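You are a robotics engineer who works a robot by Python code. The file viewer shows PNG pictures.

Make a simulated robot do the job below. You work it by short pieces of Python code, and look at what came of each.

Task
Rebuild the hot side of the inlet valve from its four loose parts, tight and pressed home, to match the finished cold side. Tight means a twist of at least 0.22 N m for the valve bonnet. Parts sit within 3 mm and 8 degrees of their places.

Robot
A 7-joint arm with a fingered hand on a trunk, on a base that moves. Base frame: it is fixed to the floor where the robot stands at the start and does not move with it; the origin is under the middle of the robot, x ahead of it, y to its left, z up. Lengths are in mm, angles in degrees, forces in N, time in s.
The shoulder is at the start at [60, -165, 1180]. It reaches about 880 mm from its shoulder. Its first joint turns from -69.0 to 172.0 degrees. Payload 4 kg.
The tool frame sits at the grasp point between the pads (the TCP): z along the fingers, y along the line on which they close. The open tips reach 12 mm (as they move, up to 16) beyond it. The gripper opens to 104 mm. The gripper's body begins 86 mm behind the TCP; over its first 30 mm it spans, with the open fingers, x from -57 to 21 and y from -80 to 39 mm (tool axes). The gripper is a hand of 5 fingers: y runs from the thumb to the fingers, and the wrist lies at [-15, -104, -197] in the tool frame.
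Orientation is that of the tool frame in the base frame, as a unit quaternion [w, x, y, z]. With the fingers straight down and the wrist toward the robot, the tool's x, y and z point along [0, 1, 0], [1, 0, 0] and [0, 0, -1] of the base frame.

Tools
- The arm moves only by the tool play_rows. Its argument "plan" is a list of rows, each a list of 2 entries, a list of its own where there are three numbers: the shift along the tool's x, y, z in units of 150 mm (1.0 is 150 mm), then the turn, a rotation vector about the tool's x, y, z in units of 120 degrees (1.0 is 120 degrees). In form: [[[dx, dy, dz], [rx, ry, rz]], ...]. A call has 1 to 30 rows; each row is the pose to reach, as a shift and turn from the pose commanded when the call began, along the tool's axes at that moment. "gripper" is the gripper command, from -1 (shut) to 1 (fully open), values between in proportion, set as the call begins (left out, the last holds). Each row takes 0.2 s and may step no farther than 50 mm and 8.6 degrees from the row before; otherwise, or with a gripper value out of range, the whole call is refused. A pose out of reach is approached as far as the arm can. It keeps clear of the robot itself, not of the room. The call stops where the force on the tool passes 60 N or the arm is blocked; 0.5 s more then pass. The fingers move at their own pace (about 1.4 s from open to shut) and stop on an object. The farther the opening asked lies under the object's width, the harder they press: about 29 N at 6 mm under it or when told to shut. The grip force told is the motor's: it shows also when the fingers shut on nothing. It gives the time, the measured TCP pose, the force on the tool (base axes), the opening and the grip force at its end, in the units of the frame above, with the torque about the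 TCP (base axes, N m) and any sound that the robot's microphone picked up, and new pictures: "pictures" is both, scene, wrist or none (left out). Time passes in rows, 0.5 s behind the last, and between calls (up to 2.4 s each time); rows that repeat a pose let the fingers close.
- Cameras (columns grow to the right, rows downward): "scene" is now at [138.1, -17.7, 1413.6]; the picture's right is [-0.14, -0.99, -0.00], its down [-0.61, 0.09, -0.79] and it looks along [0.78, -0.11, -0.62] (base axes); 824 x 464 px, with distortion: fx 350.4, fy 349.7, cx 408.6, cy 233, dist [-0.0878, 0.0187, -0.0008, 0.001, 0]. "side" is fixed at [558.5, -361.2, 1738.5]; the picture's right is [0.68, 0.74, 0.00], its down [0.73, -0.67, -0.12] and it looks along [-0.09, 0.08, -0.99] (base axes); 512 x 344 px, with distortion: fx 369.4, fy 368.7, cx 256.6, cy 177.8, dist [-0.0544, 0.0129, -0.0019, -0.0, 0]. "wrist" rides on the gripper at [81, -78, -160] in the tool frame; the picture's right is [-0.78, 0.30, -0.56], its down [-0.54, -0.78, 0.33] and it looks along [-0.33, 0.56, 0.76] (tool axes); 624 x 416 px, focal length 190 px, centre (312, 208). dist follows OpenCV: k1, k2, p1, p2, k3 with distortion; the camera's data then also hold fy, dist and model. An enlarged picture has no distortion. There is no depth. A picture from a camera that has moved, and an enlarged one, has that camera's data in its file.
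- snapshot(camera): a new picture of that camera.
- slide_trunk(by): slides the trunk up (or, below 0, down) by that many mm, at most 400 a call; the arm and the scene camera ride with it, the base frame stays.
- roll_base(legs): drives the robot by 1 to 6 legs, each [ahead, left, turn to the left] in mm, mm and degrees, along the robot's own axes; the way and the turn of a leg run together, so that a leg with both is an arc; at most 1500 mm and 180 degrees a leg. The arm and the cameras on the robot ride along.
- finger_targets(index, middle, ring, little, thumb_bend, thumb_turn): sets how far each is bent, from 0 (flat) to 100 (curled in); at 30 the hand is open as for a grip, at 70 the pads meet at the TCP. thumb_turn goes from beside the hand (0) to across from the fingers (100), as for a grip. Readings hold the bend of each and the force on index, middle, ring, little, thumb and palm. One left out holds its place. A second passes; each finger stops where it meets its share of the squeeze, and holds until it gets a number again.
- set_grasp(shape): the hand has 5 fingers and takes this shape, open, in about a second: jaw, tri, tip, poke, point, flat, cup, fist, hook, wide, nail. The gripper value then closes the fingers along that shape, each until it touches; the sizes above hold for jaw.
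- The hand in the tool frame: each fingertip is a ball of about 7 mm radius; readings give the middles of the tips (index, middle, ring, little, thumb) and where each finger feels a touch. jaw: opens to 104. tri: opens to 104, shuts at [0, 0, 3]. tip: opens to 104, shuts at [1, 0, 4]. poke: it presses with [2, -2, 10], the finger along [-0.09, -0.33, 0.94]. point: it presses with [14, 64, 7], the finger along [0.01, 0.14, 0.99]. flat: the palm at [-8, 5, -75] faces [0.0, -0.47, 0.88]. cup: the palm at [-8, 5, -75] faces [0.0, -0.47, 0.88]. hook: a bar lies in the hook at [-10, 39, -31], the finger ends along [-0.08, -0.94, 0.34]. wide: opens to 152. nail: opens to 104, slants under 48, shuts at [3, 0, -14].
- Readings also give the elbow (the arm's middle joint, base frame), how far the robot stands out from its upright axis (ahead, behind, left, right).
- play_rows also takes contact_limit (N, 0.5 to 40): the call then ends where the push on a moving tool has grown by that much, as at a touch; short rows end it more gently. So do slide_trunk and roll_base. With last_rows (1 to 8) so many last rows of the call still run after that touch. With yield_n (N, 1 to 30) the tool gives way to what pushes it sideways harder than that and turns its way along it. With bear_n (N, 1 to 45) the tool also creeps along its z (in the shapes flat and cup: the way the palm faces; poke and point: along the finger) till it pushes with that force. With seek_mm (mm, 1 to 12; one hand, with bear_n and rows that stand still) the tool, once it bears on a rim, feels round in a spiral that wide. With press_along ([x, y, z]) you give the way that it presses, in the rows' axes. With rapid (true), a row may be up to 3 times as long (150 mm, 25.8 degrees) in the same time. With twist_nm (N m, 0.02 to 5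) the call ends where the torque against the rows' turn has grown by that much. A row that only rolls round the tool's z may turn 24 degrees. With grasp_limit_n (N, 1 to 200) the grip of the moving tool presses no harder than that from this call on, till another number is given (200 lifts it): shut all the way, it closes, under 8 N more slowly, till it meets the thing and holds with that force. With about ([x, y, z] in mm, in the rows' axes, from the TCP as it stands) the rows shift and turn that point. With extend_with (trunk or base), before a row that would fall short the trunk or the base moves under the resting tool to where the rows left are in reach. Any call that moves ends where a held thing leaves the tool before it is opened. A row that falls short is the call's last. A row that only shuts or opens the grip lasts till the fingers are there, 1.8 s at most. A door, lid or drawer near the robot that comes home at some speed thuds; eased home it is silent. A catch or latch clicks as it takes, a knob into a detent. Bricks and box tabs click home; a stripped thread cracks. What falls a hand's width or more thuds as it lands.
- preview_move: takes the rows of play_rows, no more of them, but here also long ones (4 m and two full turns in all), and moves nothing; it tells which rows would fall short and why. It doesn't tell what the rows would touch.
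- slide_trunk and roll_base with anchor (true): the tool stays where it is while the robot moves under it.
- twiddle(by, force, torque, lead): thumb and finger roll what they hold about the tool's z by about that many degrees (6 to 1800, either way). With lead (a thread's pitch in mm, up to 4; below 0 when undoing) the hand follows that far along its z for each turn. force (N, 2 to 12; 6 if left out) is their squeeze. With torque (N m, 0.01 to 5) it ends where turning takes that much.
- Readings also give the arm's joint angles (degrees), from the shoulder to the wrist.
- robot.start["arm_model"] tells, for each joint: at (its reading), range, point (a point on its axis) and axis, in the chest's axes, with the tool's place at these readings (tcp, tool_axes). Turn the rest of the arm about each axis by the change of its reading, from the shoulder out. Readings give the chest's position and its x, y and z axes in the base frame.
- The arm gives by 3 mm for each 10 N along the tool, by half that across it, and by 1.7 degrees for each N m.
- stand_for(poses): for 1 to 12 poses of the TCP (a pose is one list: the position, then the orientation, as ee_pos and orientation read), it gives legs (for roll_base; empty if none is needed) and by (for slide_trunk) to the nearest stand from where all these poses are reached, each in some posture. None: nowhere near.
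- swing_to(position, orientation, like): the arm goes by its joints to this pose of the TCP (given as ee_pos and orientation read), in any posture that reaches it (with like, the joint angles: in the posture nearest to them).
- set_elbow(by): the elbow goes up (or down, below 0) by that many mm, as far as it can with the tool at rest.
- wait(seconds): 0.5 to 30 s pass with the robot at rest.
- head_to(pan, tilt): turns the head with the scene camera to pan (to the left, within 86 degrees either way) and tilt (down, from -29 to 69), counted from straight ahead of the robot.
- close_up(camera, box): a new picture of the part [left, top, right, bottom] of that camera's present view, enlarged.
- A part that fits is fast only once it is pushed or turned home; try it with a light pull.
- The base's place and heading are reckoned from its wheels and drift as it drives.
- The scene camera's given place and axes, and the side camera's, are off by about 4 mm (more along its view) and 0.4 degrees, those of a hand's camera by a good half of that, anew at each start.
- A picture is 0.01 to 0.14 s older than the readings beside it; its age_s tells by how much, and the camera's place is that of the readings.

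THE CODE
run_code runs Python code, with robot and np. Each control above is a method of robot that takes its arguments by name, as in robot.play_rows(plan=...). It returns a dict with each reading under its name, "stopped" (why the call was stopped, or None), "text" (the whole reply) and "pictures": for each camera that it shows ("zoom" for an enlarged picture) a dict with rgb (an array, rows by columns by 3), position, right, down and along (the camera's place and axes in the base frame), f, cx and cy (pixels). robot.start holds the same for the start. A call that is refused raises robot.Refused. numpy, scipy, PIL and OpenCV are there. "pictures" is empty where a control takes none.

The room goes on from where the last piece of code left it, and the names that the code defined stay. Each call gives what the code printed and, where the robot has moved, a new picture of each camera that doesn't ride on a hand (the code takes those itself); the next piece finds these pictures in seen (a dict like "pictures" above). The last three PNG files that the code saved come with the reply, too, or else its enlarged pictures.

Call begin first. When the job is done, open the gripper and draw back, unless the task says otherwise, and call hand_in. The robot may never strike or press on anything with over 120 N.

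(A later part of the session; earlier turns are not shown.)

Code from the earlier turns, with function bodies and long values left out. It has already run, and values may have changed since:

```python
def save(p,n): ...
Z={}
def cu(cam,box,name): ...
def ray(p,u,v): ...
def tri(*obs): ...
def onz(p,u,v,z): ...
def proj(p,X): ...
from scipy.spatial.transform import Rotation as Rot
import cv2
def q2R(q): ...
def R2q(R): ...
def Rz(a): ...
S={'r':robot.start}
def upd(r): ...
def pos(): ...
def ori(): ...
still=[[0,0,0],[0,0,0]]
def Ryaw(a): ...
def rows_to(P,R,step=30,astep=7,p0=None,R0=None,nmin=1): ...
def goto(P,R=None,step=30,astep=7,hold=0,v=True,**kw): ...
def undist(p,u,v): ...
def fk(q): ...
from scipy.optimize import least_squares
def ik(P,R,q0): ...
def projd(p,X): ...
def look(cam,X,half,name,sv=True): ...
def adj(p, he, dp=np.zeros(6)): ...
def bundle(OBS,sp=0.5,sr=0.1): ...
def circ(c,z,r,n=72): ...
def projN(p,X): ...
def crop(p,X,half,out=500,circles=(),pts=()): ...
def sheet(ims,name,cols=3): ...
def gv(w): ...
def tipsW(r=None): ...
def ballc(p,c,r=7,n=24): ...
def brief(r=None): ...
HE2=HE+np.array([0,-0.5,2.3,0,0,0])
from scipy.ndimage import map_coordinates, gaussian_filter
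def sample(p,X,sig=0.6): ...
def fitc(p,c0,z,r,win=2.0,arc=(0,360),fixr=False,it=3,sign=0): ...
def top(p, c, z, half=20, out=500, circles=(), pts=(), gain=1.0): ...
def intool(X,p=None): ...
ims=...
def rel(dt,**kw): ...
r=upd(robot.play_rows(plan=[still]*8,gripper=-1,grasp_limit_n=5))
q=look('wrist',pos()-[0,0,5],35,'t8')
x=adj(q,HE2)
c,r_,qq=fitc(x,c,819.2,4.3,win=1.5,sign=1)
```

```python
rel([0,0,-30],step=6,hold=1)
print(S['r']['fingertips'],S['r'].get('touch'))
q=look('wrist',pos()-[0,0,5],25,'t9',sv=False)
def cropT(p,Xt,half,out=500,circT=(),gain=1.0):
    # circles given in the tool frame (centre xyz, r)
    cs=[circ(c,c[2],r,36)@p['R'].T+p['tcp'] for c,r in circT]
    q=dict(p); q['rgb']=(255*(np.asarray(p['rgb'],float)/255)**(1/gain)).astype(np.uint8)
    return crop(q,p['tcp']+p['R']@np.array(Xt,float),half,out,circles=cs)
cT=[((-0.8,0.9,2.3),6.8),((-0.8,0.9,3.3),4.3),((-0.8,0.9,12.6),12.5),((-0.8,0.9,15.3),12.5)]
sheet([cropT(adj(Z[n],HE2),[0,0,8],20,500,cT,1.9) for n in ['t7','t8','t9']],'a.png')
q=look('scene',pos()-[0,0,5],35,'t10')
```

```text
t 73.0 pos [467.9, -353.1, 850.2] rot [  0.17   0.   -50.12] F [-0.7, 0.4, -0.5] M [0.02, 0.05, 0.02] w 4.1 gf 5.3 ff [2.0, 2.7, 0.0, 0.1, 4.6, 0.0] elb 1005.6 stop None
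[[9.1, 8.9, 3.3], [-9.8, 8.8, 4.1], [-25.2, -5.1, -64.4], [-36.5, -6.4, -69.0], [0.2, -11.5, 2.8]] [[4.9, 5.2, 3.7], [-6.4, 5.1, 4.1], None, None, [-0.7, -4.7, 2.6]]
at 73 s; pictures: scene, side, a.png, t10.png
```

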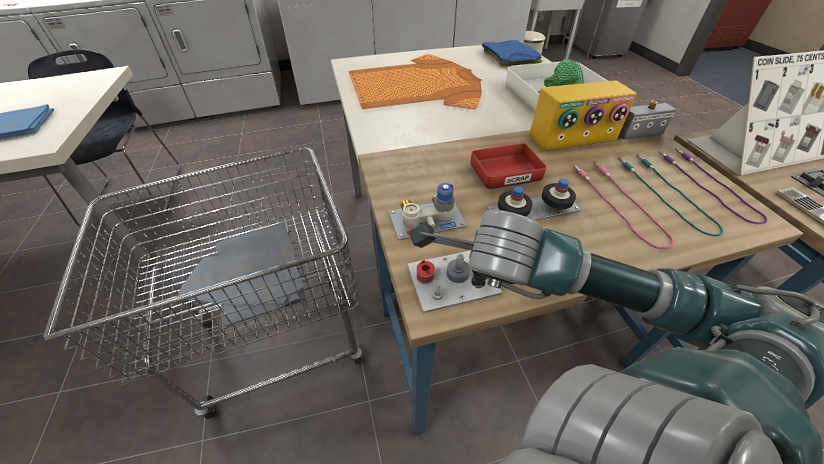

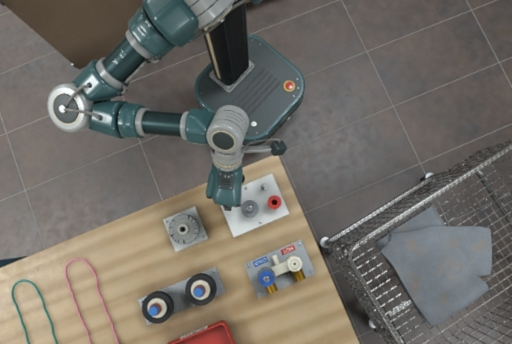

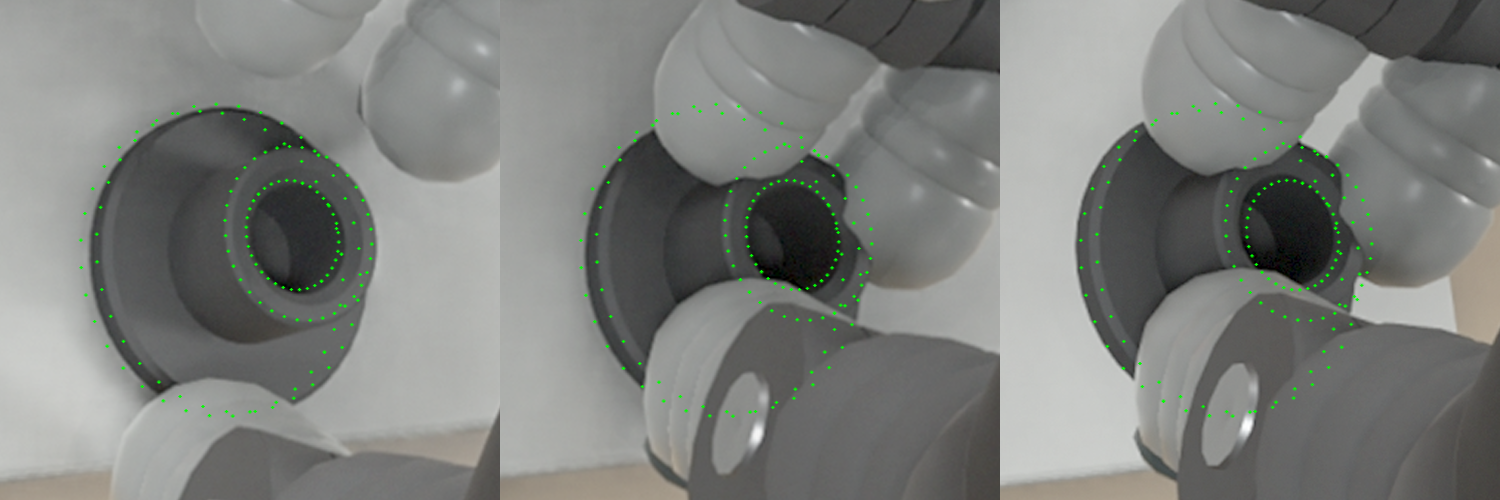

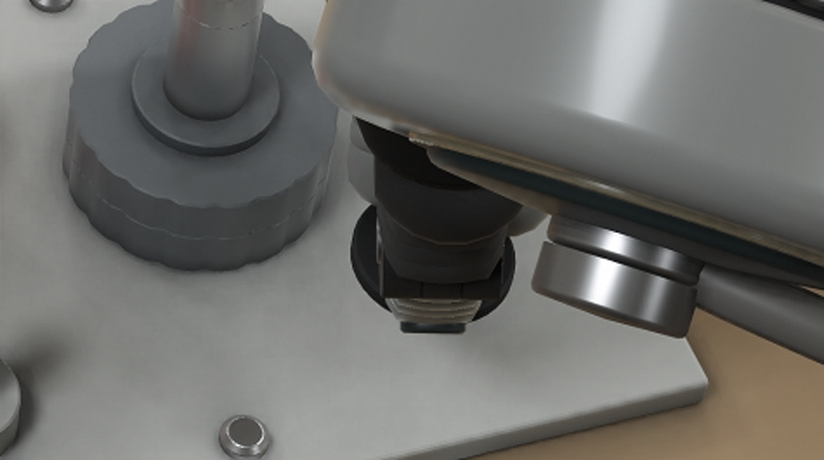

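```python
goto([468,-353,925],Ryaw(-50),step=20)
goto([689.7,-362.7,925],Ryaw(-50),step=25)
goto([689.7,-362.7,890],Ryaw(-50),step=12,hold=2)
q=look('wrist',pos()-[0,0,28],35,'u1',sv=False); x=adj(q,HE2)
H=np.array([690.5,-363.6])
c,r_,qq=fitc(x,H,842.7,3,win=2,sign=1); print(c,r_,qq,intool(c,x))
c2,r2,qq=fitc(x,c,847,13,win=1.5,sign=1); print(c2,r2,qq,intool(c2,x))
cT=[((0,1.1,2.3),6.8),((0,1.1,3.3),4.3),((0,1.1,12.6),12.5),((0,1.1,15.3),12.5)]
sheet([cropT(x,[0,0,8],20,500,cT,1.9),top(x,c,842.7,25,circles=[(c,r_)]),top(x,c2,847,25,circles=[(c2,r2),(c2,16.5)])],'a.png')
q=look('scene',pos()-[0,0,25],40,'u2')
print(S['r']['joint angles'])
```

```text
t 73.9 pos [470.3, -355.5, 889.1] rot [  0.08  -0.08 -50.23] F [0.4, -0.2, -0.4] M [0.0, 0.01, -0.02] w 4.1 gf 5.2 ff [1.9, 2.6, 0.0, 0.0, 4.4, 0.0] elb 1010.6 stop None
t 76.4 pos [691.1, -362.2, 886.7] rot [ -0.08   0.08 -50.01] F [-0.2, 1.0, 0.3] M [0.03, 0.02, -0.02] w 3.7 gf 5.0 ff [1.6, 2.7, 0.0, 0.0, 4.6, 0.0] elb 1239.8 stop None
t 77.5 pos [692.7, -363.9, 858.5] rot [  0.    -0.17 -50.01] F [-1.76, 0.38, 10.02] M [-0.02, -0.06, 0.0] w 4.0 gf 4.7 ff [8.2, 5.0, 0.0, 0.0, 7.1, 0.0] elb 1229.4 stop None
[ 692.8  -363.74  842.7 ] 2.946660500812809 0.5 [ 0.16 -0.1  15.8 ]
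[ 691.06 -363.2   847.  ] 13.766595468511198 0.4777777777777778 [-0.82 -1.62 11.49]
[-53.2, 122.8, 25.7, 100.8, -118.6, 59.7, -72.7]
at 77 s; pictures: scene, side, a.png, u2.png
```

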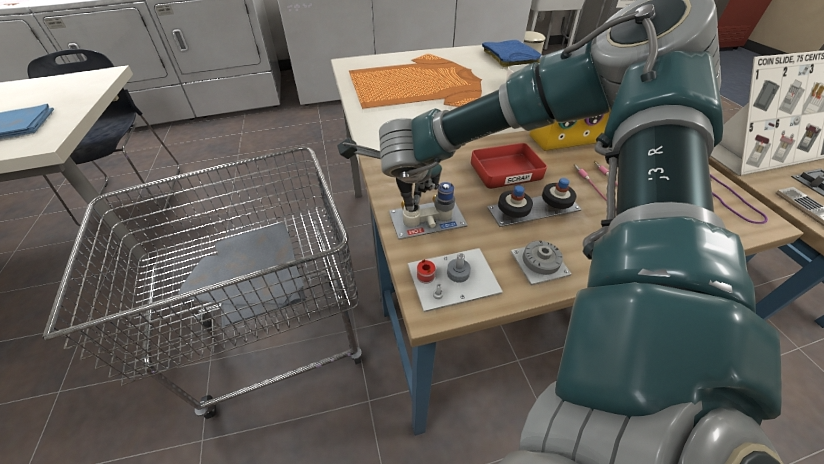

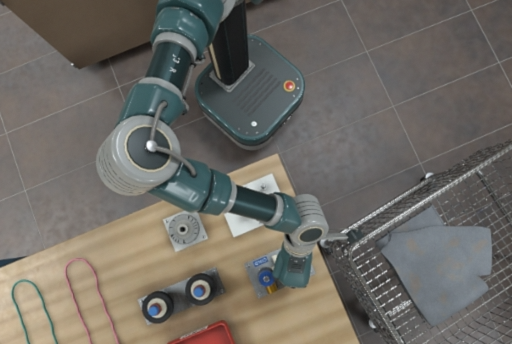

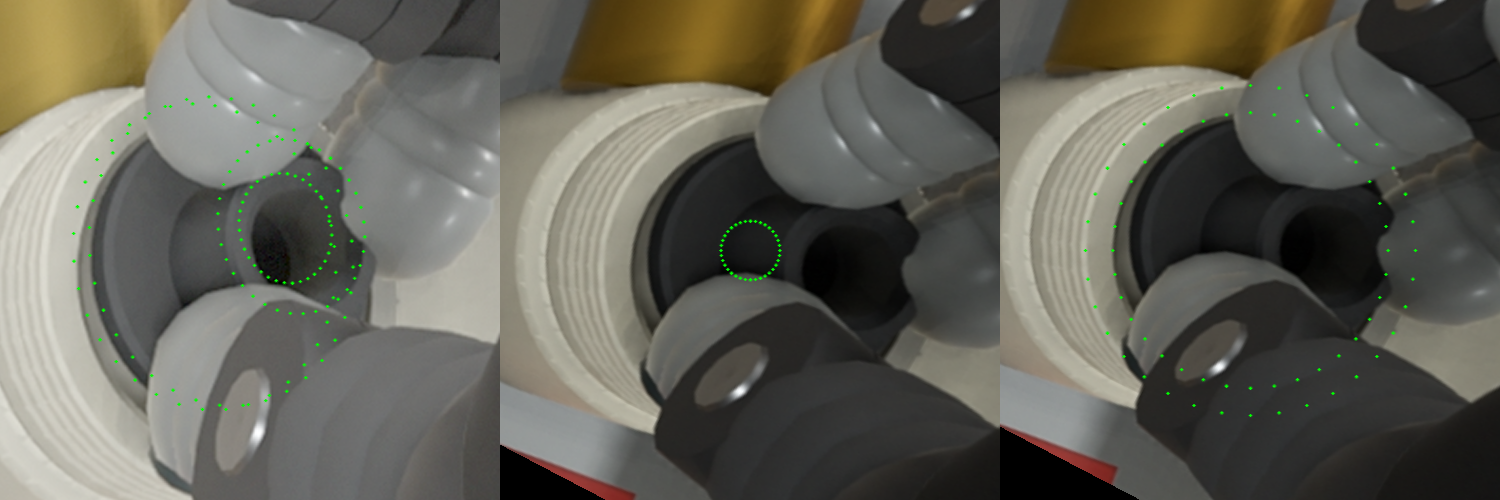

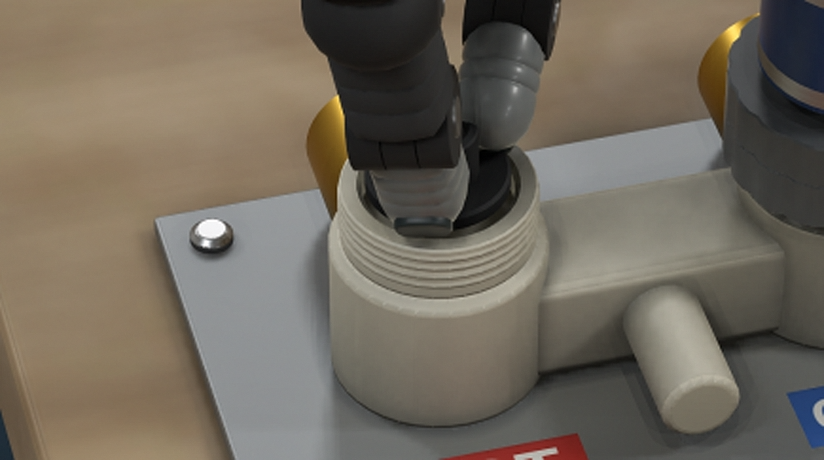

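```python
print(S['r']['text'])
def goto(P,R=None,step=30,astep=7,hold=0,v=True,**kw):
    # resync if the tracked command and the reading differ
    if np.linalg.norm(S['cp']-pos())>6 and not S.get('nosync'): raise RuntimeError('tracking off %s %s'%(S['cp'],pos()))
    R=S['cR'] if R is None else R
    rows=rows_to(P,R,step,astep); rows+= [rows[-1]]*hold
    assert len(rows)<=30,len(rows)
    r=upd(robot.play_rows(plan=rows,**kw))
    soft=r['stopped'] or 'bear_n' in kw or 'yield_n' in kw
    if v: brief()
    bad=('short' in r['text']) or (not soft and (np.linalg.norm(pos()-P)>6 or np.linalg.norm(Rot.from_matrix(ori().T@R).as_rotvec(degrees=True))>2.5))
    if soft or bad: S['cp']=pos(); S['cR']=ori()
    else: S['cp']=np.array(P,float); S['cR']=R
    if bad: print(r['text']); raise RuntimeError('did not arrive')
    return r
def sync(): S['cp']=pos(); S['cR']=ori()
r=upd(robot.play_rows(plan=[[[0,0,-1/150],[0,0,0]],[[0,0,-2/150],[0,0,0]],[[0,0,-3/150],[0,0,0]],[[0,0,-3/150],[0,0,0]],[[0,0,-3/150],[0,0,0]]])); brief(); print(r['fingertips'],r['touch'])
q=look('scene',pos()-[0,0,15],25,'u3')
q=look('wrist',pos()-[0,0,8],25,'u4')
```

```text
t: 77.5
ee_pos: [692.7, -363.9, 858.5]
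orientation: [0.001, 0.94, 0.342, 0.001]
wrist_force: [-2.3, 1.4, 10.1]
mean force: [-1.76, 0.38, 10.02]
moment: [-0.02, -0.06, 0.0]
width: 4.0
grasp_force: 4.7
shape: tri
bend: [70.0, 70.0, 100.0, 100.0, 69.0, 100.0]
finger forces: [8.2, 5.0, 0.0, 0.0, 7.1, 0.0]
fingertips: [[8.2, 7.0, 2.4], [-8.7, 8.6, 3.1], [-25.2, -5.1, -64.4], [-36.5, -6.4, -69.0], [-1.5, -13.1, 3.6]]
touch: [[4.3, 8.2, 11.3], [-6.2, 3.6, 6.1], -, -, [-0.3, -6.5, 3.5]]
joint angles: [-53.2, 122.8, 25.7, 100.8, -118.6, 59.7, -72.7]
elbow: [373.4, -419.3, 1229.4]
joints allow a turn about the tool's z of: [70.0, -50.0]
trunk travel left (down, up): [-625.0, 285.0]
robot x, y, heading: [111.9, 5.0, 5.1]
stands out: [585.0, 240.0, 240.0, 527.0]
chest position: [115.2, 2.7, 1129.2]
chest axes: [[0.9962, 0.0874, -0.0007], [-0.0874, 0.9962, 0.0024], [0.0009, -0.0023, 1.0]]
head pan, tilt: [-39.9, 46.0]
t 78.6 pos [692.3, -364.4, 858.7] rot [  0.17   0.   -50.01] F [-2.12, 2.77, 7.29] M [0.01, -0.06, 0.02] w 4.8 gf 4.5 ff [6.1, 3.8, 0.1, 0.1, 6.2, 0.1] elb 1231.8 stop None
[[8.9, 7.0, 4.0], [-8.5, 7.7, 3.4], [-25.2, -5.1, -64.4], [-36.5, -6.4, -69.0], [-0.6, -12.7, 3.1]] [[4.7, 7.3, 8.6], [-7.2, 4.7, 6.3], None, None, [-0.4, -7.2, 3.7]]
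at 79 s; pictures: scene, side, u3.png, u4.png
```

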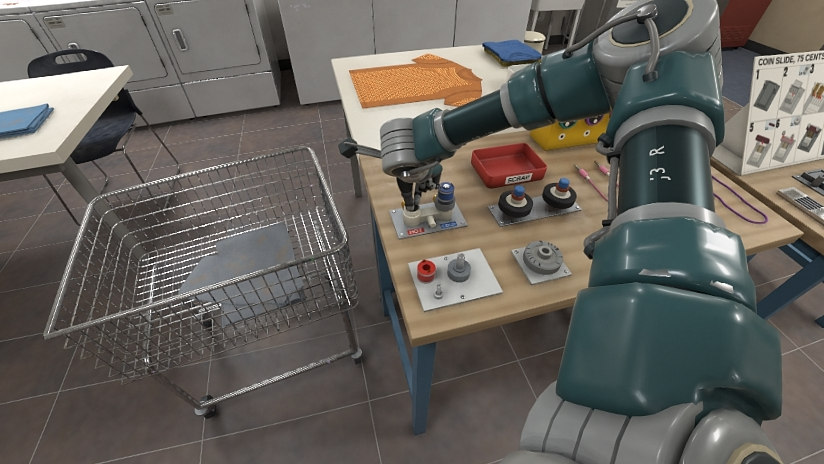

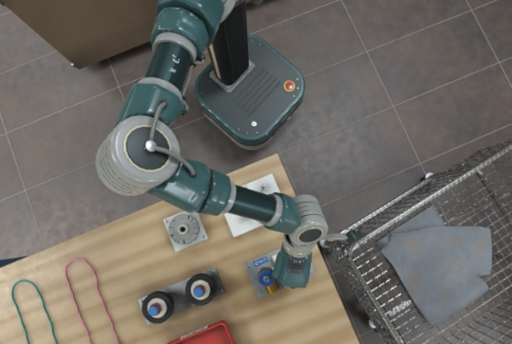

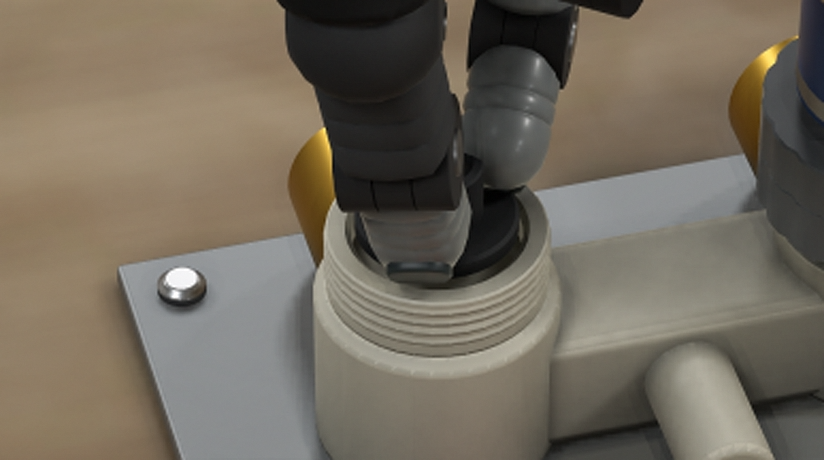

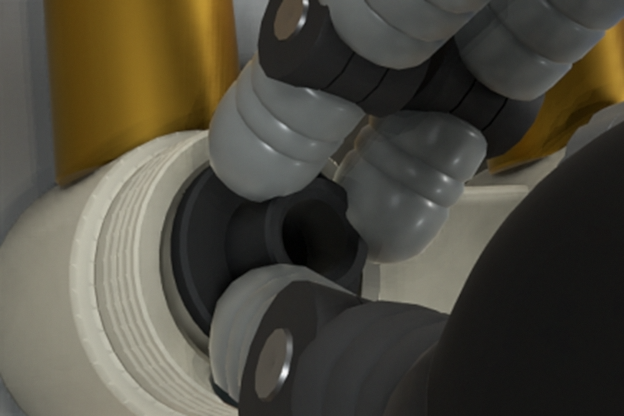

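```python
def nudge(db,n=2,hold=2,**kw):
    d=ori().T@np.array(db,float)
    rows=[[(d*k/n/150).tolist(),[0,0,0]] for k in range(1,n+1)]; rows+=[rows[-1]]*hold
    r=upd(robot.play_rows(plan=rows,**kw)); brief(); sync(); return r
r=nudge([-0.8,1.0,2.0]); print(r['fingertips'],r.get('touch'))
q=look('wrist',pos()-[0,0,8],25,'u5')
```

```text
t 79.5 pos [690.3, -364.1, 858.3] rot [  0.     0.17 -50.23] F [-1.09, 1.86, 2.9] M [0.02, -0.01, 0.0] w 4.8 gf 5.2 ff [3.7, 3.0, 0.0, 0.1, 5.2, 0.0] elb 1229.4 stop None
[[8.7, 7.5, 4.3], [-7.9, 9.2, 4.3], [-25.2, -5.1, -64.4], [-36.5, -6.4, -69.0], [-0.3, -12.4, 3.3]] [[5.0, 5.0, 7.2], [-6.4, 4.6, 5.3], None, None, [-0.7, -6.2, 3.7]]
at 80 s; pictures: scene, side, u5.png
```

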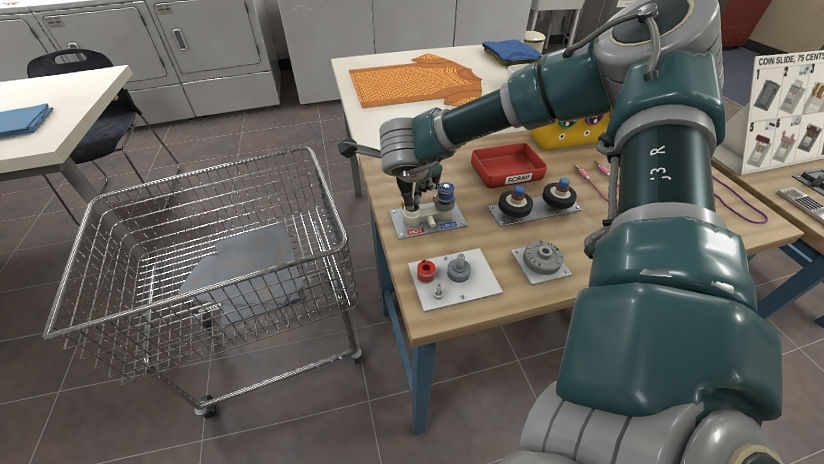

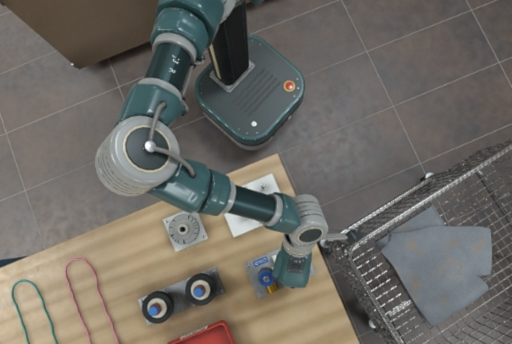

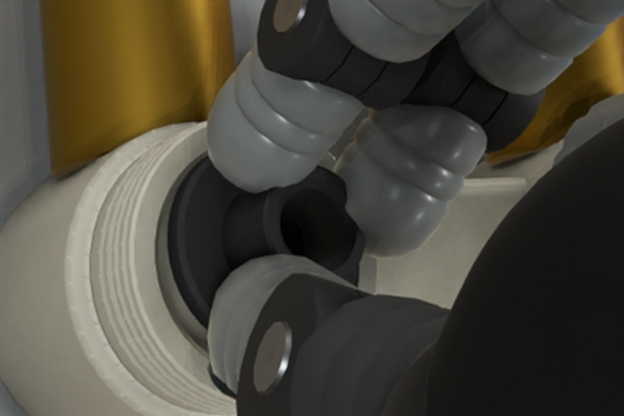

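```python
r=nudge([-0.5,0.7,1.0])
r=upd(robot.play_rows(plan=[still]*5,gripper=gv(22))); brief(); sync()
rel([0,0,-30],step=8,hold=2)
q=look('wrist',[690.5,-363.6,848],25,'u6',sv=False); x=adj(q,HE2)
q2=look('scene',[690.5,-363.6,848],25,'u7')
H=np.array([690.5,-363.6])
c,r_,qq=fitc(x,H,854.9,4.3,win=2.5,sign=1); print(c,r_,qq,intool(c,x))
c2,r2,qq=fitc(x,c,847.5,16.5,win=1.5); print(c2,r2,qq,intool(c2,x))
sheet([cropT(x,intool([690.5,-363.6,848],x),22,700,[],1.6),top(x,c,854.9,25,700,circles=[(c,r_)],gain=1.6)],'a.png',2)
```

```text
t 80.4 pos [688.9, -363.0, 858.1] rot [  0.     0.17 -50.23] F [-0.21, 0.1, 0.25] M [-0.02, 0.0, 0.01] w 4.9 gf 4.4 ff [2.7, 2.4, 0.0, 0.0, 4.1, 0.1] elb 1228.8 stop None
t 82.5 pos [688.9, -362.8, 858.3] rot [  0.     0.17 -50.23] F [0.05, 0.07, 0.04] M [0.0, 0.03, 0.0] w 22.1 gf 0.1 ff [0.0, 0.0, 0.1, 0.0, 0.0, 0.0] elb 1228.8 stop None
t 83.9 pos [690.9, -361.5, 888.8] rot [  0.     0.17 -50.23] F [-0.2, 0.04, 0.03] M [-0.04, -0.02, -0.02] w 22.1 gf 0.0 ff [0.0, 0.1, 0.0, 0.1, 0.0, 0.1] elb 1242.8 stop None
[ 689.59 -364.17  854.9 ] 5.052055535581194 0.7222222222222222 [-2.67  1.3  33.9 ]
[ 689.58 -363.12  847.5 ] 16.79224914086243 0.7888888888888889 [-2.    0.51 41.3 ]
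at 84 s; pictures: scene, side, u7.png, a.png
```

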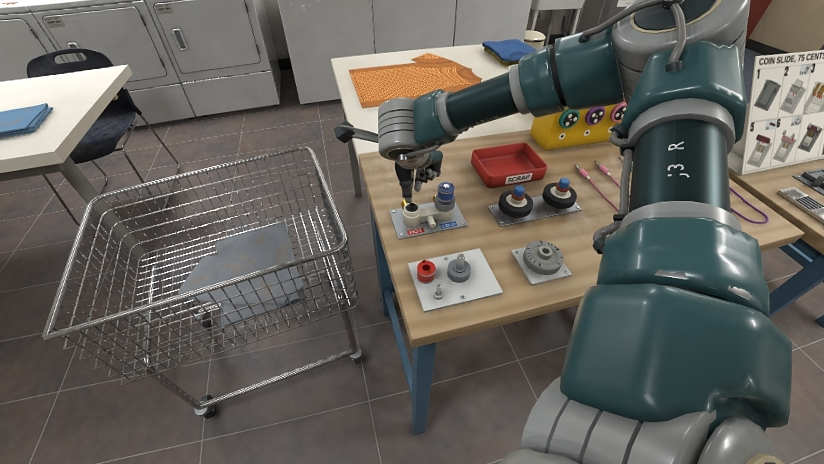

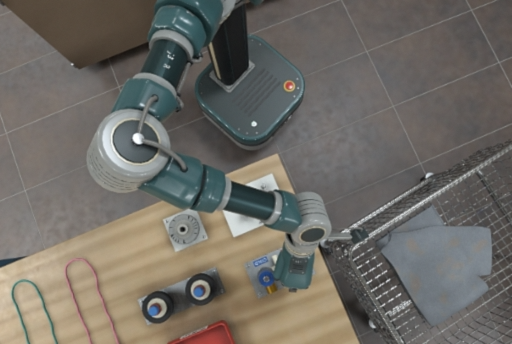

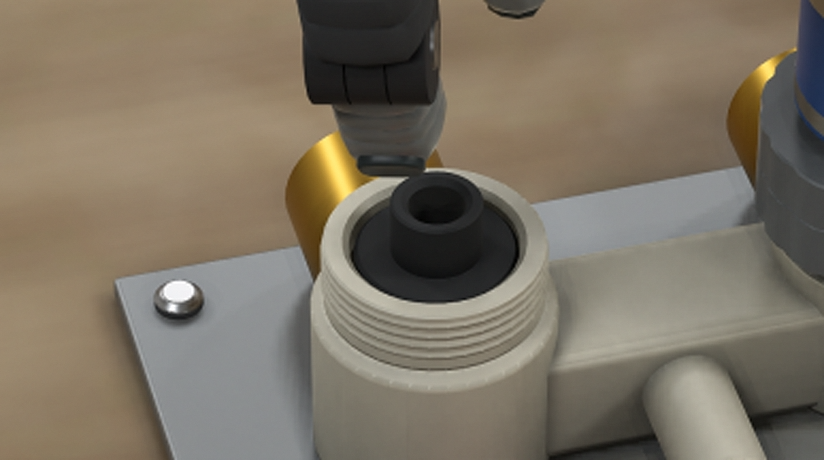

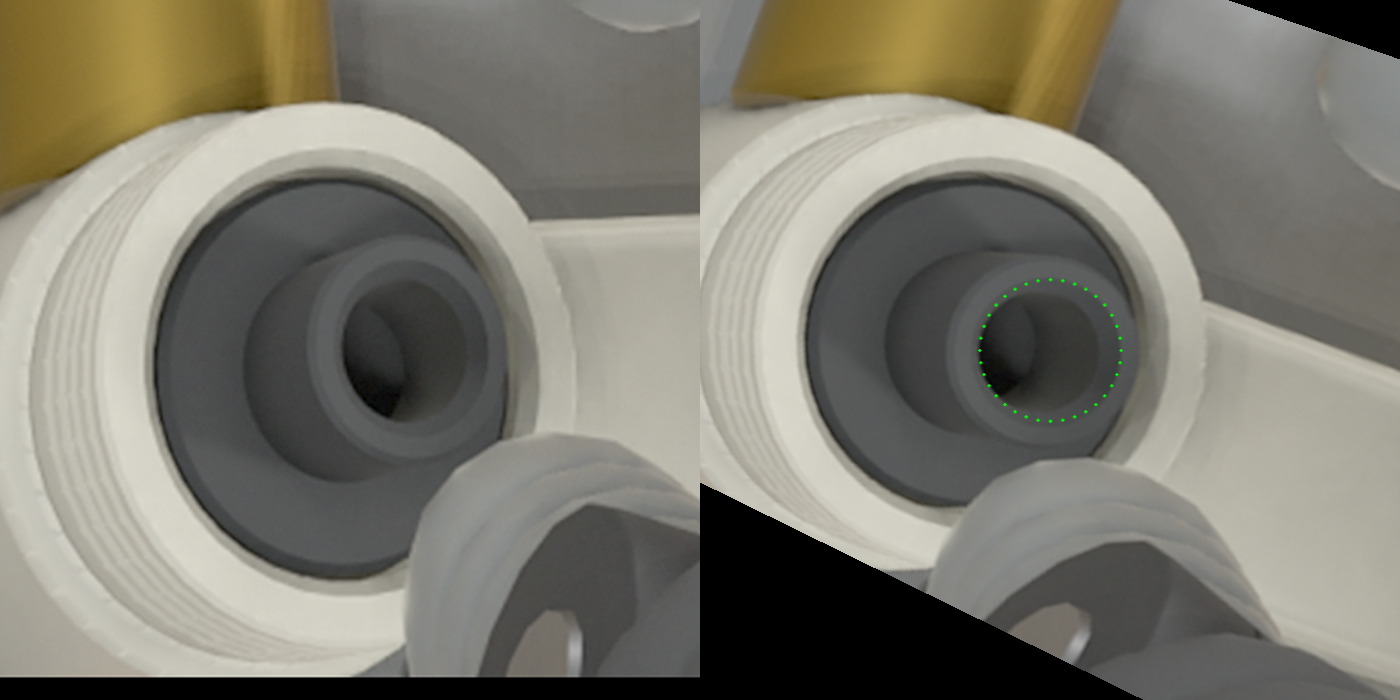

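```python
_goto=goto
def goto(P,R=None,step=30,astep=7,**kw):
    R_=S['cR'] if R is None else R
    t=robot.preview_move(plan=rows_to(P,R_,step,astep))['text']
    if not t.startswith('every row is in reach'): print(t[:400]); raise RuntimeError('preview short')
    return _goto(P,R,step,astep,**kw)
goto([690,-362,935],Ryaw(-55))
r=upd(robot.set_grasp(shape='tip')); 
goto([690,-362,935],Ryaw(-55),gripper=gv(24),hold=5,grasp_limit_n=5)
goto([560,-310,915],Ryaw(-55))
goto([502.5,-289.5,870],Ryaw(-55),step=20,hold=2)
q=look('wrist',[503,-290,835],35,'k1',sv=False); x=adj(q,HE2); T=tipsW(); print(S['r']['fingertips'],S['r']['joint angles'])
c,r_,qq=fitc(x,[503,-290],813.7,9,win=2); print(c,r_,qq,intool(c,x))
c2,r2,qq=fitc(x,[503,-290],839.2,2.6,win=1.2); print(c2,r2,qq,intool(c2,x))
sheet([crop(x,pos()-[0,0,25],35,500,circles=[ballc(x,T[i]) for i in (0,4)]),top(x,c,813.7,20,circles=[(c,r_)]),top(x,c2,839.2,10,circles=[(c2,r2)])],'a.png')
```

```text
t 84.8 pos [690.8, -363.0, 935.3] rot [ -0.08  -0.08 -54.62] F [0.0, -0.7, 0.0] M [-0.03, -0.02, 0.0] w 22.1 gf 0.0 ff [0.0, 0.0, 0.1, 0.0, 0.1, 0.0] elb 1256.7 stop None
t 88.7 pos [690.8, -362.9, 935.1] rot [ -0.08  -0.08 -54.62] F [-0.02, 0.05, -0.05] M [-0.01, 0.0, 0.04] w 22.1 gf 0.0 ff [0.0, 0.1, 0.0, 0.0, 0.0, 0.0] elb 1256.7 stop None
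t 90.2 pos [562.7, -313.4, 914.5] rot [  0.    -0.17 -54.62] F [-0.8, -0.2, 0.3] M [0.01, 0.0, 0.03] w 22.1 gf 0.0 ff [0.1, 0.1, 0.0, 0.0, 0.0, 0.0] elb 1234.6 stop None
t 91.5 pos [506.6, -291.0, 868.1] rot [ -0.08  -0.08 -54.62] F [-0.03, 0.11, -0.33] M [-0.03, 0.02, -0.02] w 22.1 gf 0.0 ff [0.0, 0.0, 0.0, 0.0, 0.0, 0.1] elb 1214.0 stop None
[[-1.0, 18.3, 4.0], [-8.8, -4.4, -47.4], [-25.2, -6.8, -54.4], [-35.7, -8.5, -61.7], [0.0, -20.3, 3.5]] [-38.2, 108.8, 15.7, 141.0, -130.6, 86.0, -49.9]
[ 501.5  -289.62  813.7 ] 8.980482133556558 0.8333333333333334 [-3.32 -4.18 54.39]
[ 502.32 -288.99  839.2 ] 2.795898580879448 0.6888888888888889 [-2.3  -4.18 28.89]
at 92 s; pictures: scene, side, a.png
```

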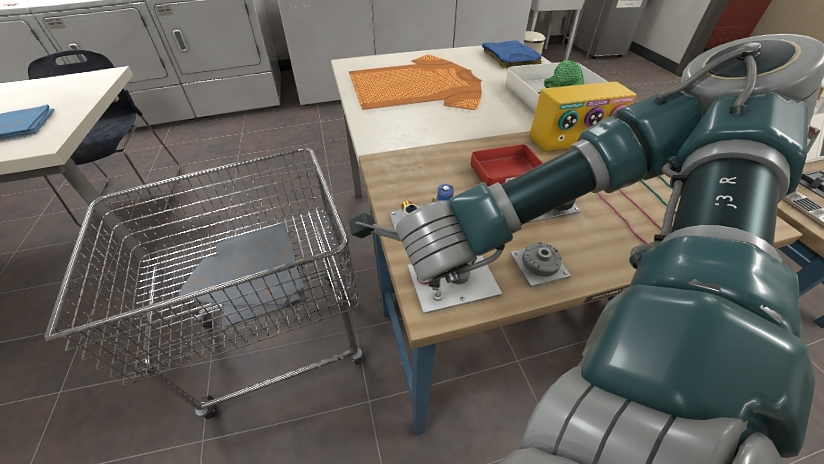

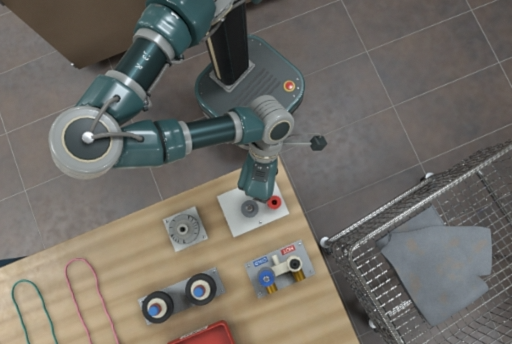

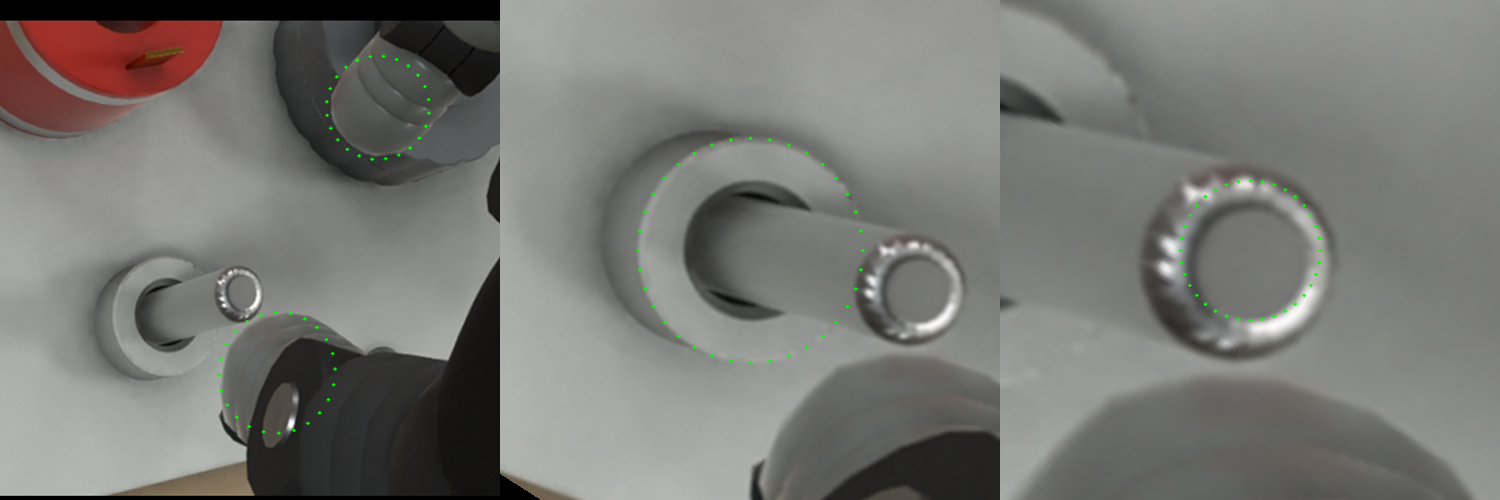

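```python
rel([-2.3,-3.6,15],step=8,hold=2)
def meas_pl(name,zt=839.2,guess=(502,-289.3)):
    q=look('wrist',[guess[0],guess[1],zt-8],25,name,sv=False); x=adj(q,HE2); T=tipsW()
    c2,r2,qq=fitc(x,guess,zt-0.8,3.8,win=1.5); print('top',c2,r2,qq,intool(c2,x))
    c,r_,qq=fitc(x,guess,813.7,9,win=2); print('ring',c,r_,qq,intool(c,x))
    sheet([crop(x,pos()-[0,0,12],25,500,circles=[ballc(x,T[i]) for i in (0,4)]),top(x,c,813.7,20,circles=[(c,r_)]),top(x,c2,zt-.8,10,circles=[(c2,r2)])],name+'.png')
    return intool(c2,x)
meas_pl('k2')
rel([0,0,19],step=4,hold=2,contact_limit=2)
meas_pl('k3')
```

```text
t 92.4 pos [500.2, -289.3, 853.7] rot [ -0.08  -0.08 -54.62] F [-0.1, 0.15, -0.37] M [0.0, 0.01, -0.02] w 22.1 gf 0.0 ff [0.0, 0.0, 0.0, 0.0, 0.0, 0.1] elb 1208.3 stop None
top [ 501.75 -289.74  838.4 ] 3.016563321933556 0.6333333333333333 [ 1.02  1.23 15.3 ]
ring [ 501.24 -290.51  813.7 ] 9.038527502204525 0.8111111111111111 [ 0.17  1.52 40.  ]
t 94.0 pos [501.2, -290.6, 835.5] rot [ -0.08  -0.08 -54.62] F [-0.24, -0.31, 0.21] M [-0.04, -0.02, -0.02] w 22.1 gf 0.0 ff [0.0, 0.1, 0.1, 0.0, 0.0, 0.1] elb 1206.1 stop None
top [ 502.78 -290.18  838.4 ] 3.0522373665080975 0.7888888888888889 [ 1.53  0.57 -2.9 ]
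ring [ 502.61 -289.93  813.7 ] 8.941662326353796 0.7777777777777778 [ 1.55  0.23 21.8 ]
at 94 s; pictures: scene, side, k2.png, k3.png
```

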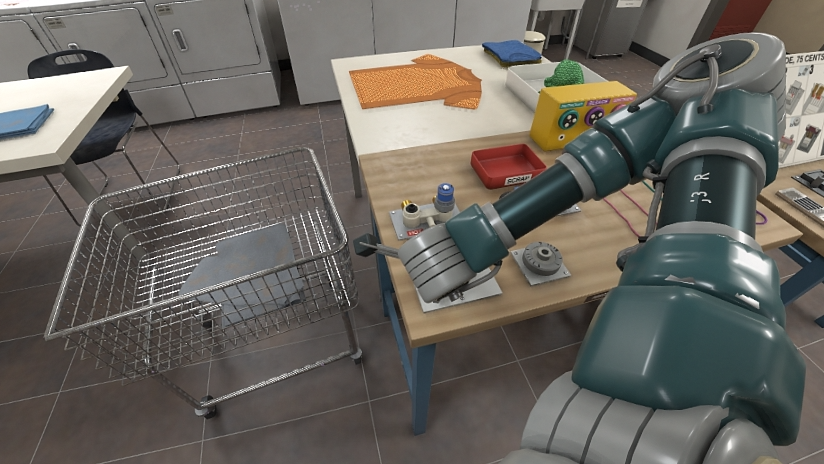

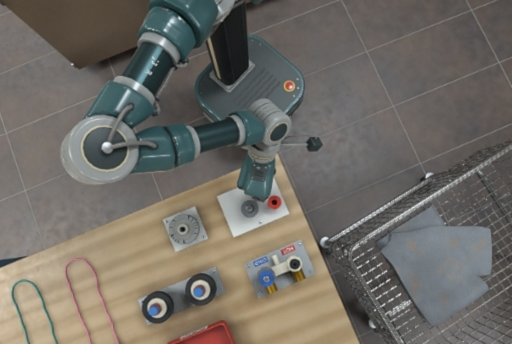

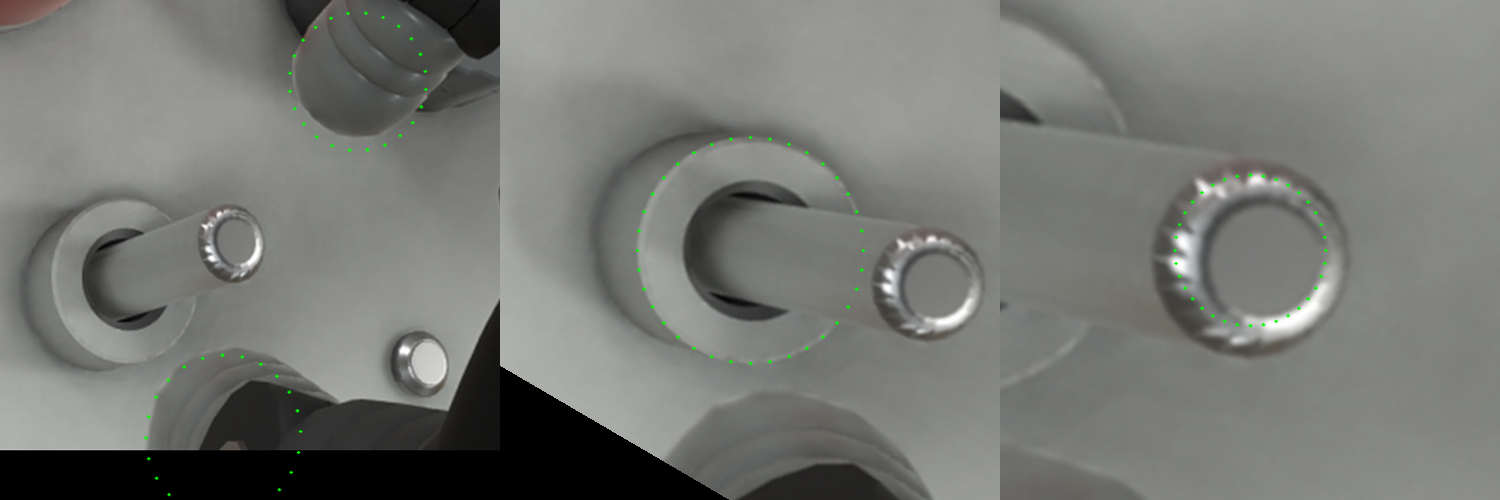

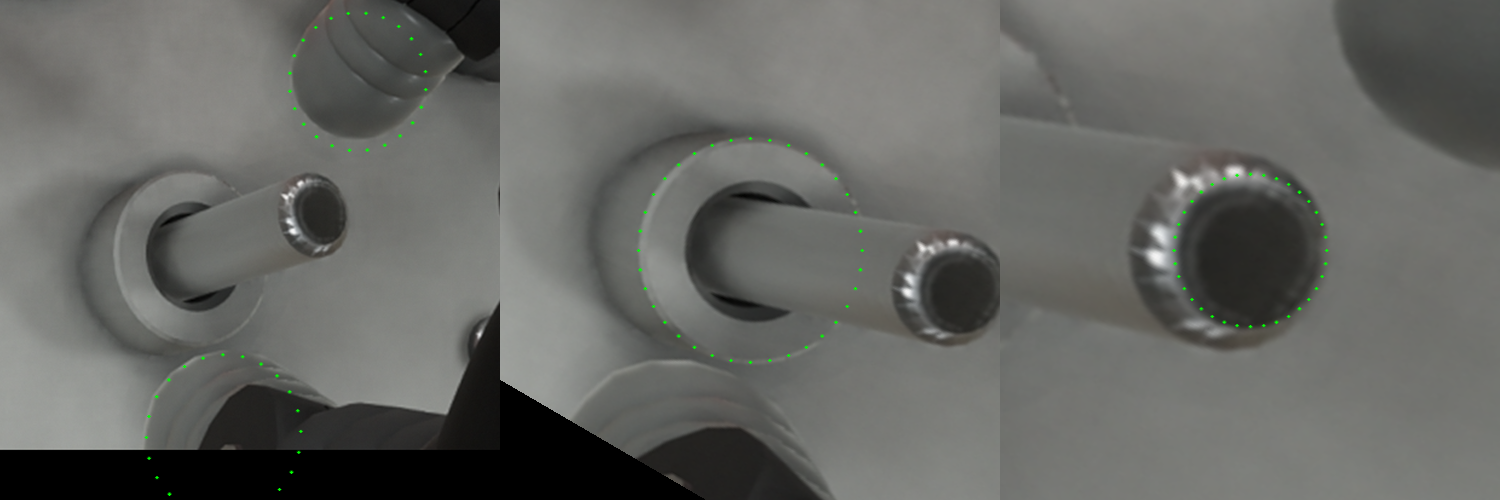

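```python
rel([1.5,0.7,0],hold=5,gripper=gv(14))
print(S['r']['fingertips'])
meas_pl('k4')
```

```text
t 95.5 pos [501.4, -287.7, 834.5] rot [ -0.08  -0.08 -54.62] F [0.12, -0.03, -0.26] M [0.0, -0.01, 0.0] w 14.6 gf 0.0 ff [0.0, 0.0, 0.0, 0.0, 0.0, 0.0] elb 1208.9 stop None
[[0.4, 14.3, 4.4], [-8.8, -4.4, -47.4], [-25.2, -6.8, -54.4], [-35.7, -8.5, -61.7], [-0.2, -13.7, 3.4]]
top [ 501.91 -289.5   838.4 ] 3.143151023242094 0.5222222222222223 [-0.63  1.77 -3.9 ]
ring [ 501.88 -289.85  813.7 ] 8.718551502283546 0.5444444444444444 [-0.84  1.99 20.8 ]
at 96 s; pictures: scene, side, k4.png
```

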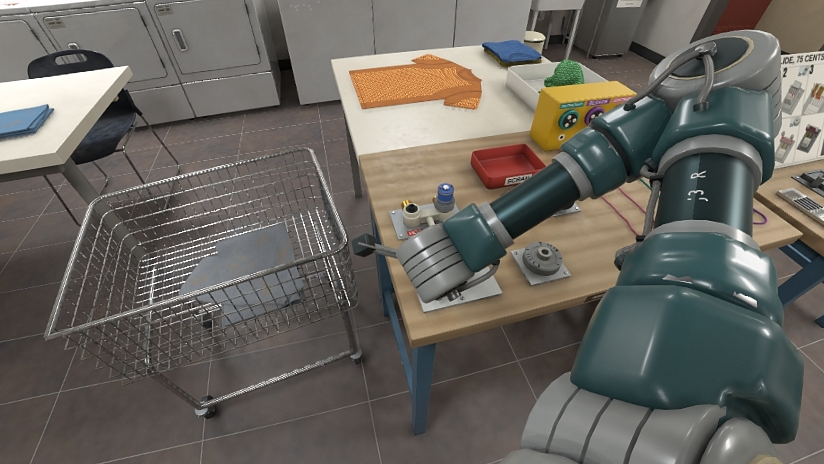

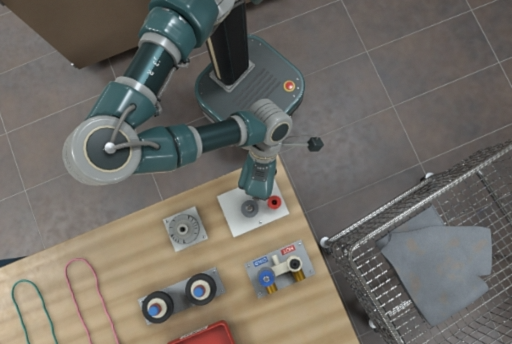

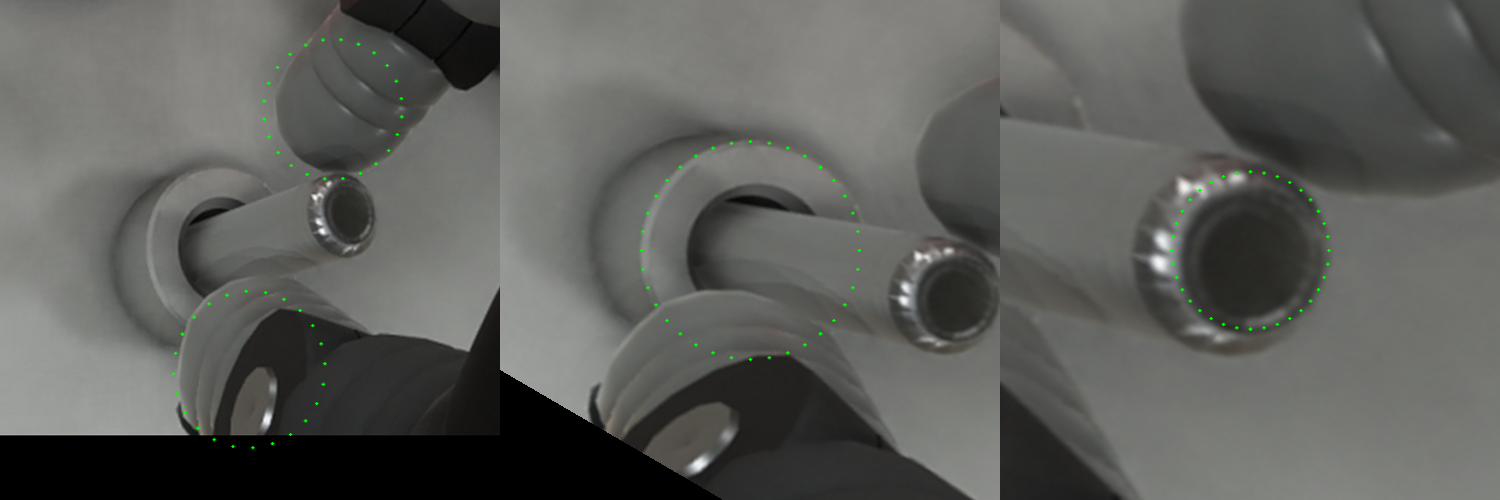

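```python
r=upd(robot.play_rows(plan=[still]*6,gripper=-1,grasp_limit_n=5)); brief(); print(r['fingertips'],r.get('touch'))
meas_pl('k5')
```

```text
t 97.5 pos [501.4, -287.8, 834.5] rot [ -0.08  -0.08 -54.62] F [0.05, -0.03, 0.23] M [0.04, -0.01, -0.05] w 6.0 gf 5.6 ff [4.4, 0.0, 0.0, 0.0, 4.2, 0.0] elb 1208.9 stop None
[[1.0, 8.4, 4.3], [-8.8, -3.5, -57.2], [-25.0, -6.1, -62.6], [-37.5, -6.2, -68.8], [0.8, -9.8, 2.5]] [[1.3, 4.7, 4.6], None, None, None, [-0.2, -3.3, 3.2]]
top [ 501.71 -289.84  838.4 ] 3.4094897518828486 0.5111111111111111 [-0.93  1.85 -3.9 ]
ring [ 501.77 -289.95  813.7 ] 8.827825174352506 0.5111111111111111 [-0.93  1.93 20.8 ]
at 98 s; pictures: scene, side, k5.png
```

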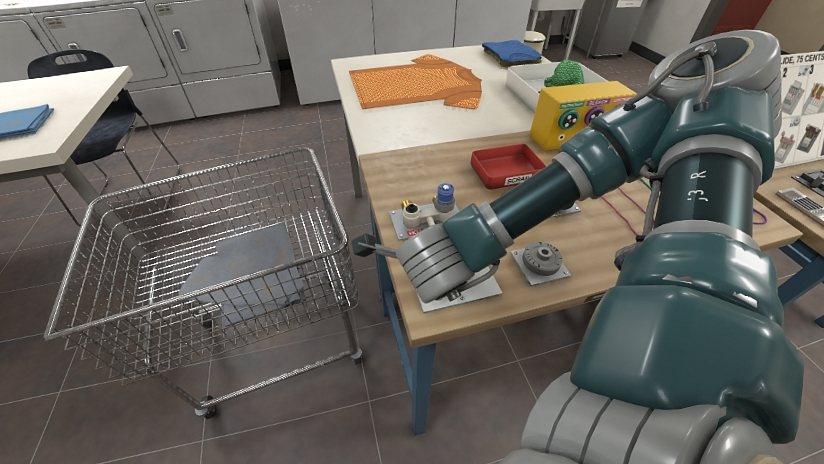

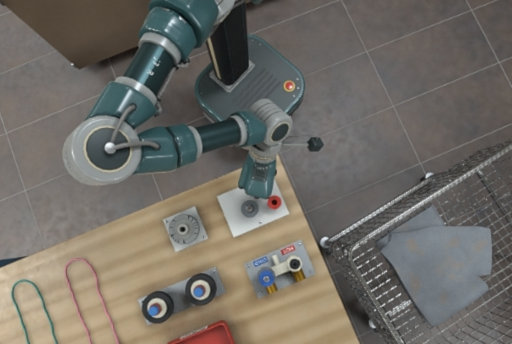

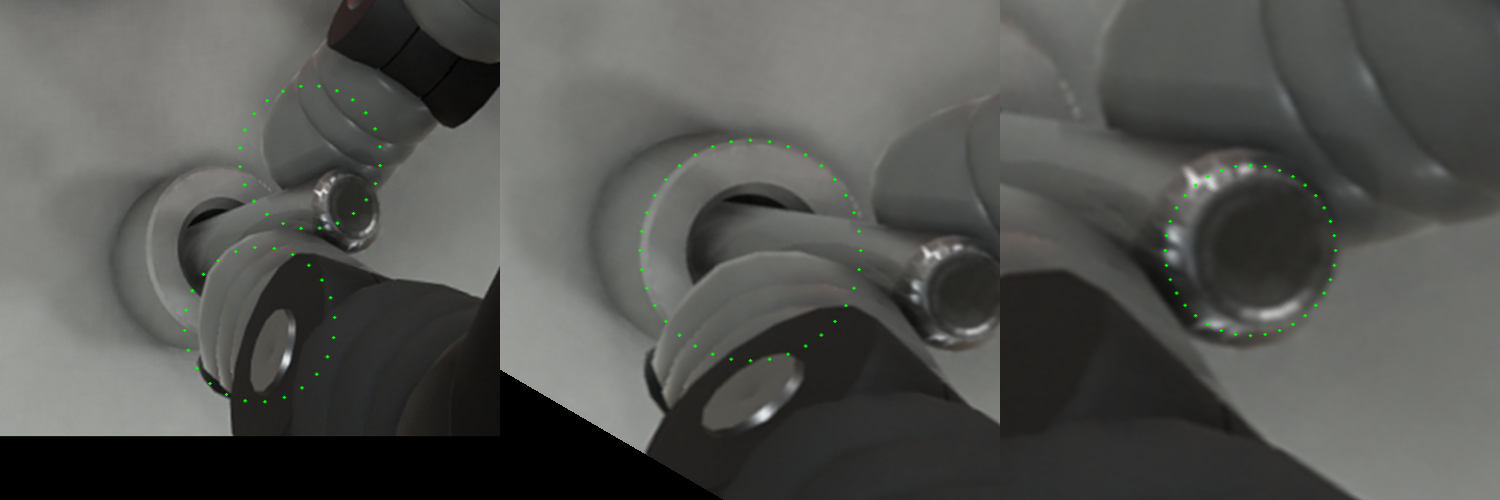

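```python
rel([0,0,-14],step=2,hold=1)
rel([0,0,-20],step=5,hold=2)
print(S['r']['fingertips'],S['r'].get('touch'))
q=look('wrist',pos()-[0,0,12],25,'k6',sv=False); x=adj(q,HE2)
cP=[((-0.9,1.9,-3.9),3.8),((-0.9,1.9,26.7),3.8)]
sheet([cropT(adj(Z[n],HE2),[0,0,12],20,700,cP,1.3) for n in ['k5','k6']],'a.png',2)
```

```text
t 99.2 pos [501.4, -288.6, 849.5] rot [ -0.08  -0.08 -54.62] F [0.4, -0.2, -1.0] M [-0.02, -0.03, -0.01] w 6.0 gf 4.5 ff [4.1, 0.0, 0.0, 0.0, 4.2, 0.0] elb 1210.6 stop None
t 100.6 pos [502.1, -290.0, 869.2] rot [ -0.08  -0.08 -54.62] F [-0.19, 0.12, 0.25] M [0.02, 0.03, 0.02] w 6.0 gf 4.9 ff [4.2, 0.0, 0.0, 0.0, 4.2, 0.1] elb 1209.6 stop None
[[1.0, 8.4, 4.3], [-8.8, -3.5, -57.2], [-25.0, -6.1, -62.6], [-37.5, -6.2, -68.8], [0.8, -9.8, 2.5]] [[0.9, 4.6, 3.8], None, None, None, [0.4, -2.6, 2.8]]
at 101 s; pictures: scene, side, a.png
```

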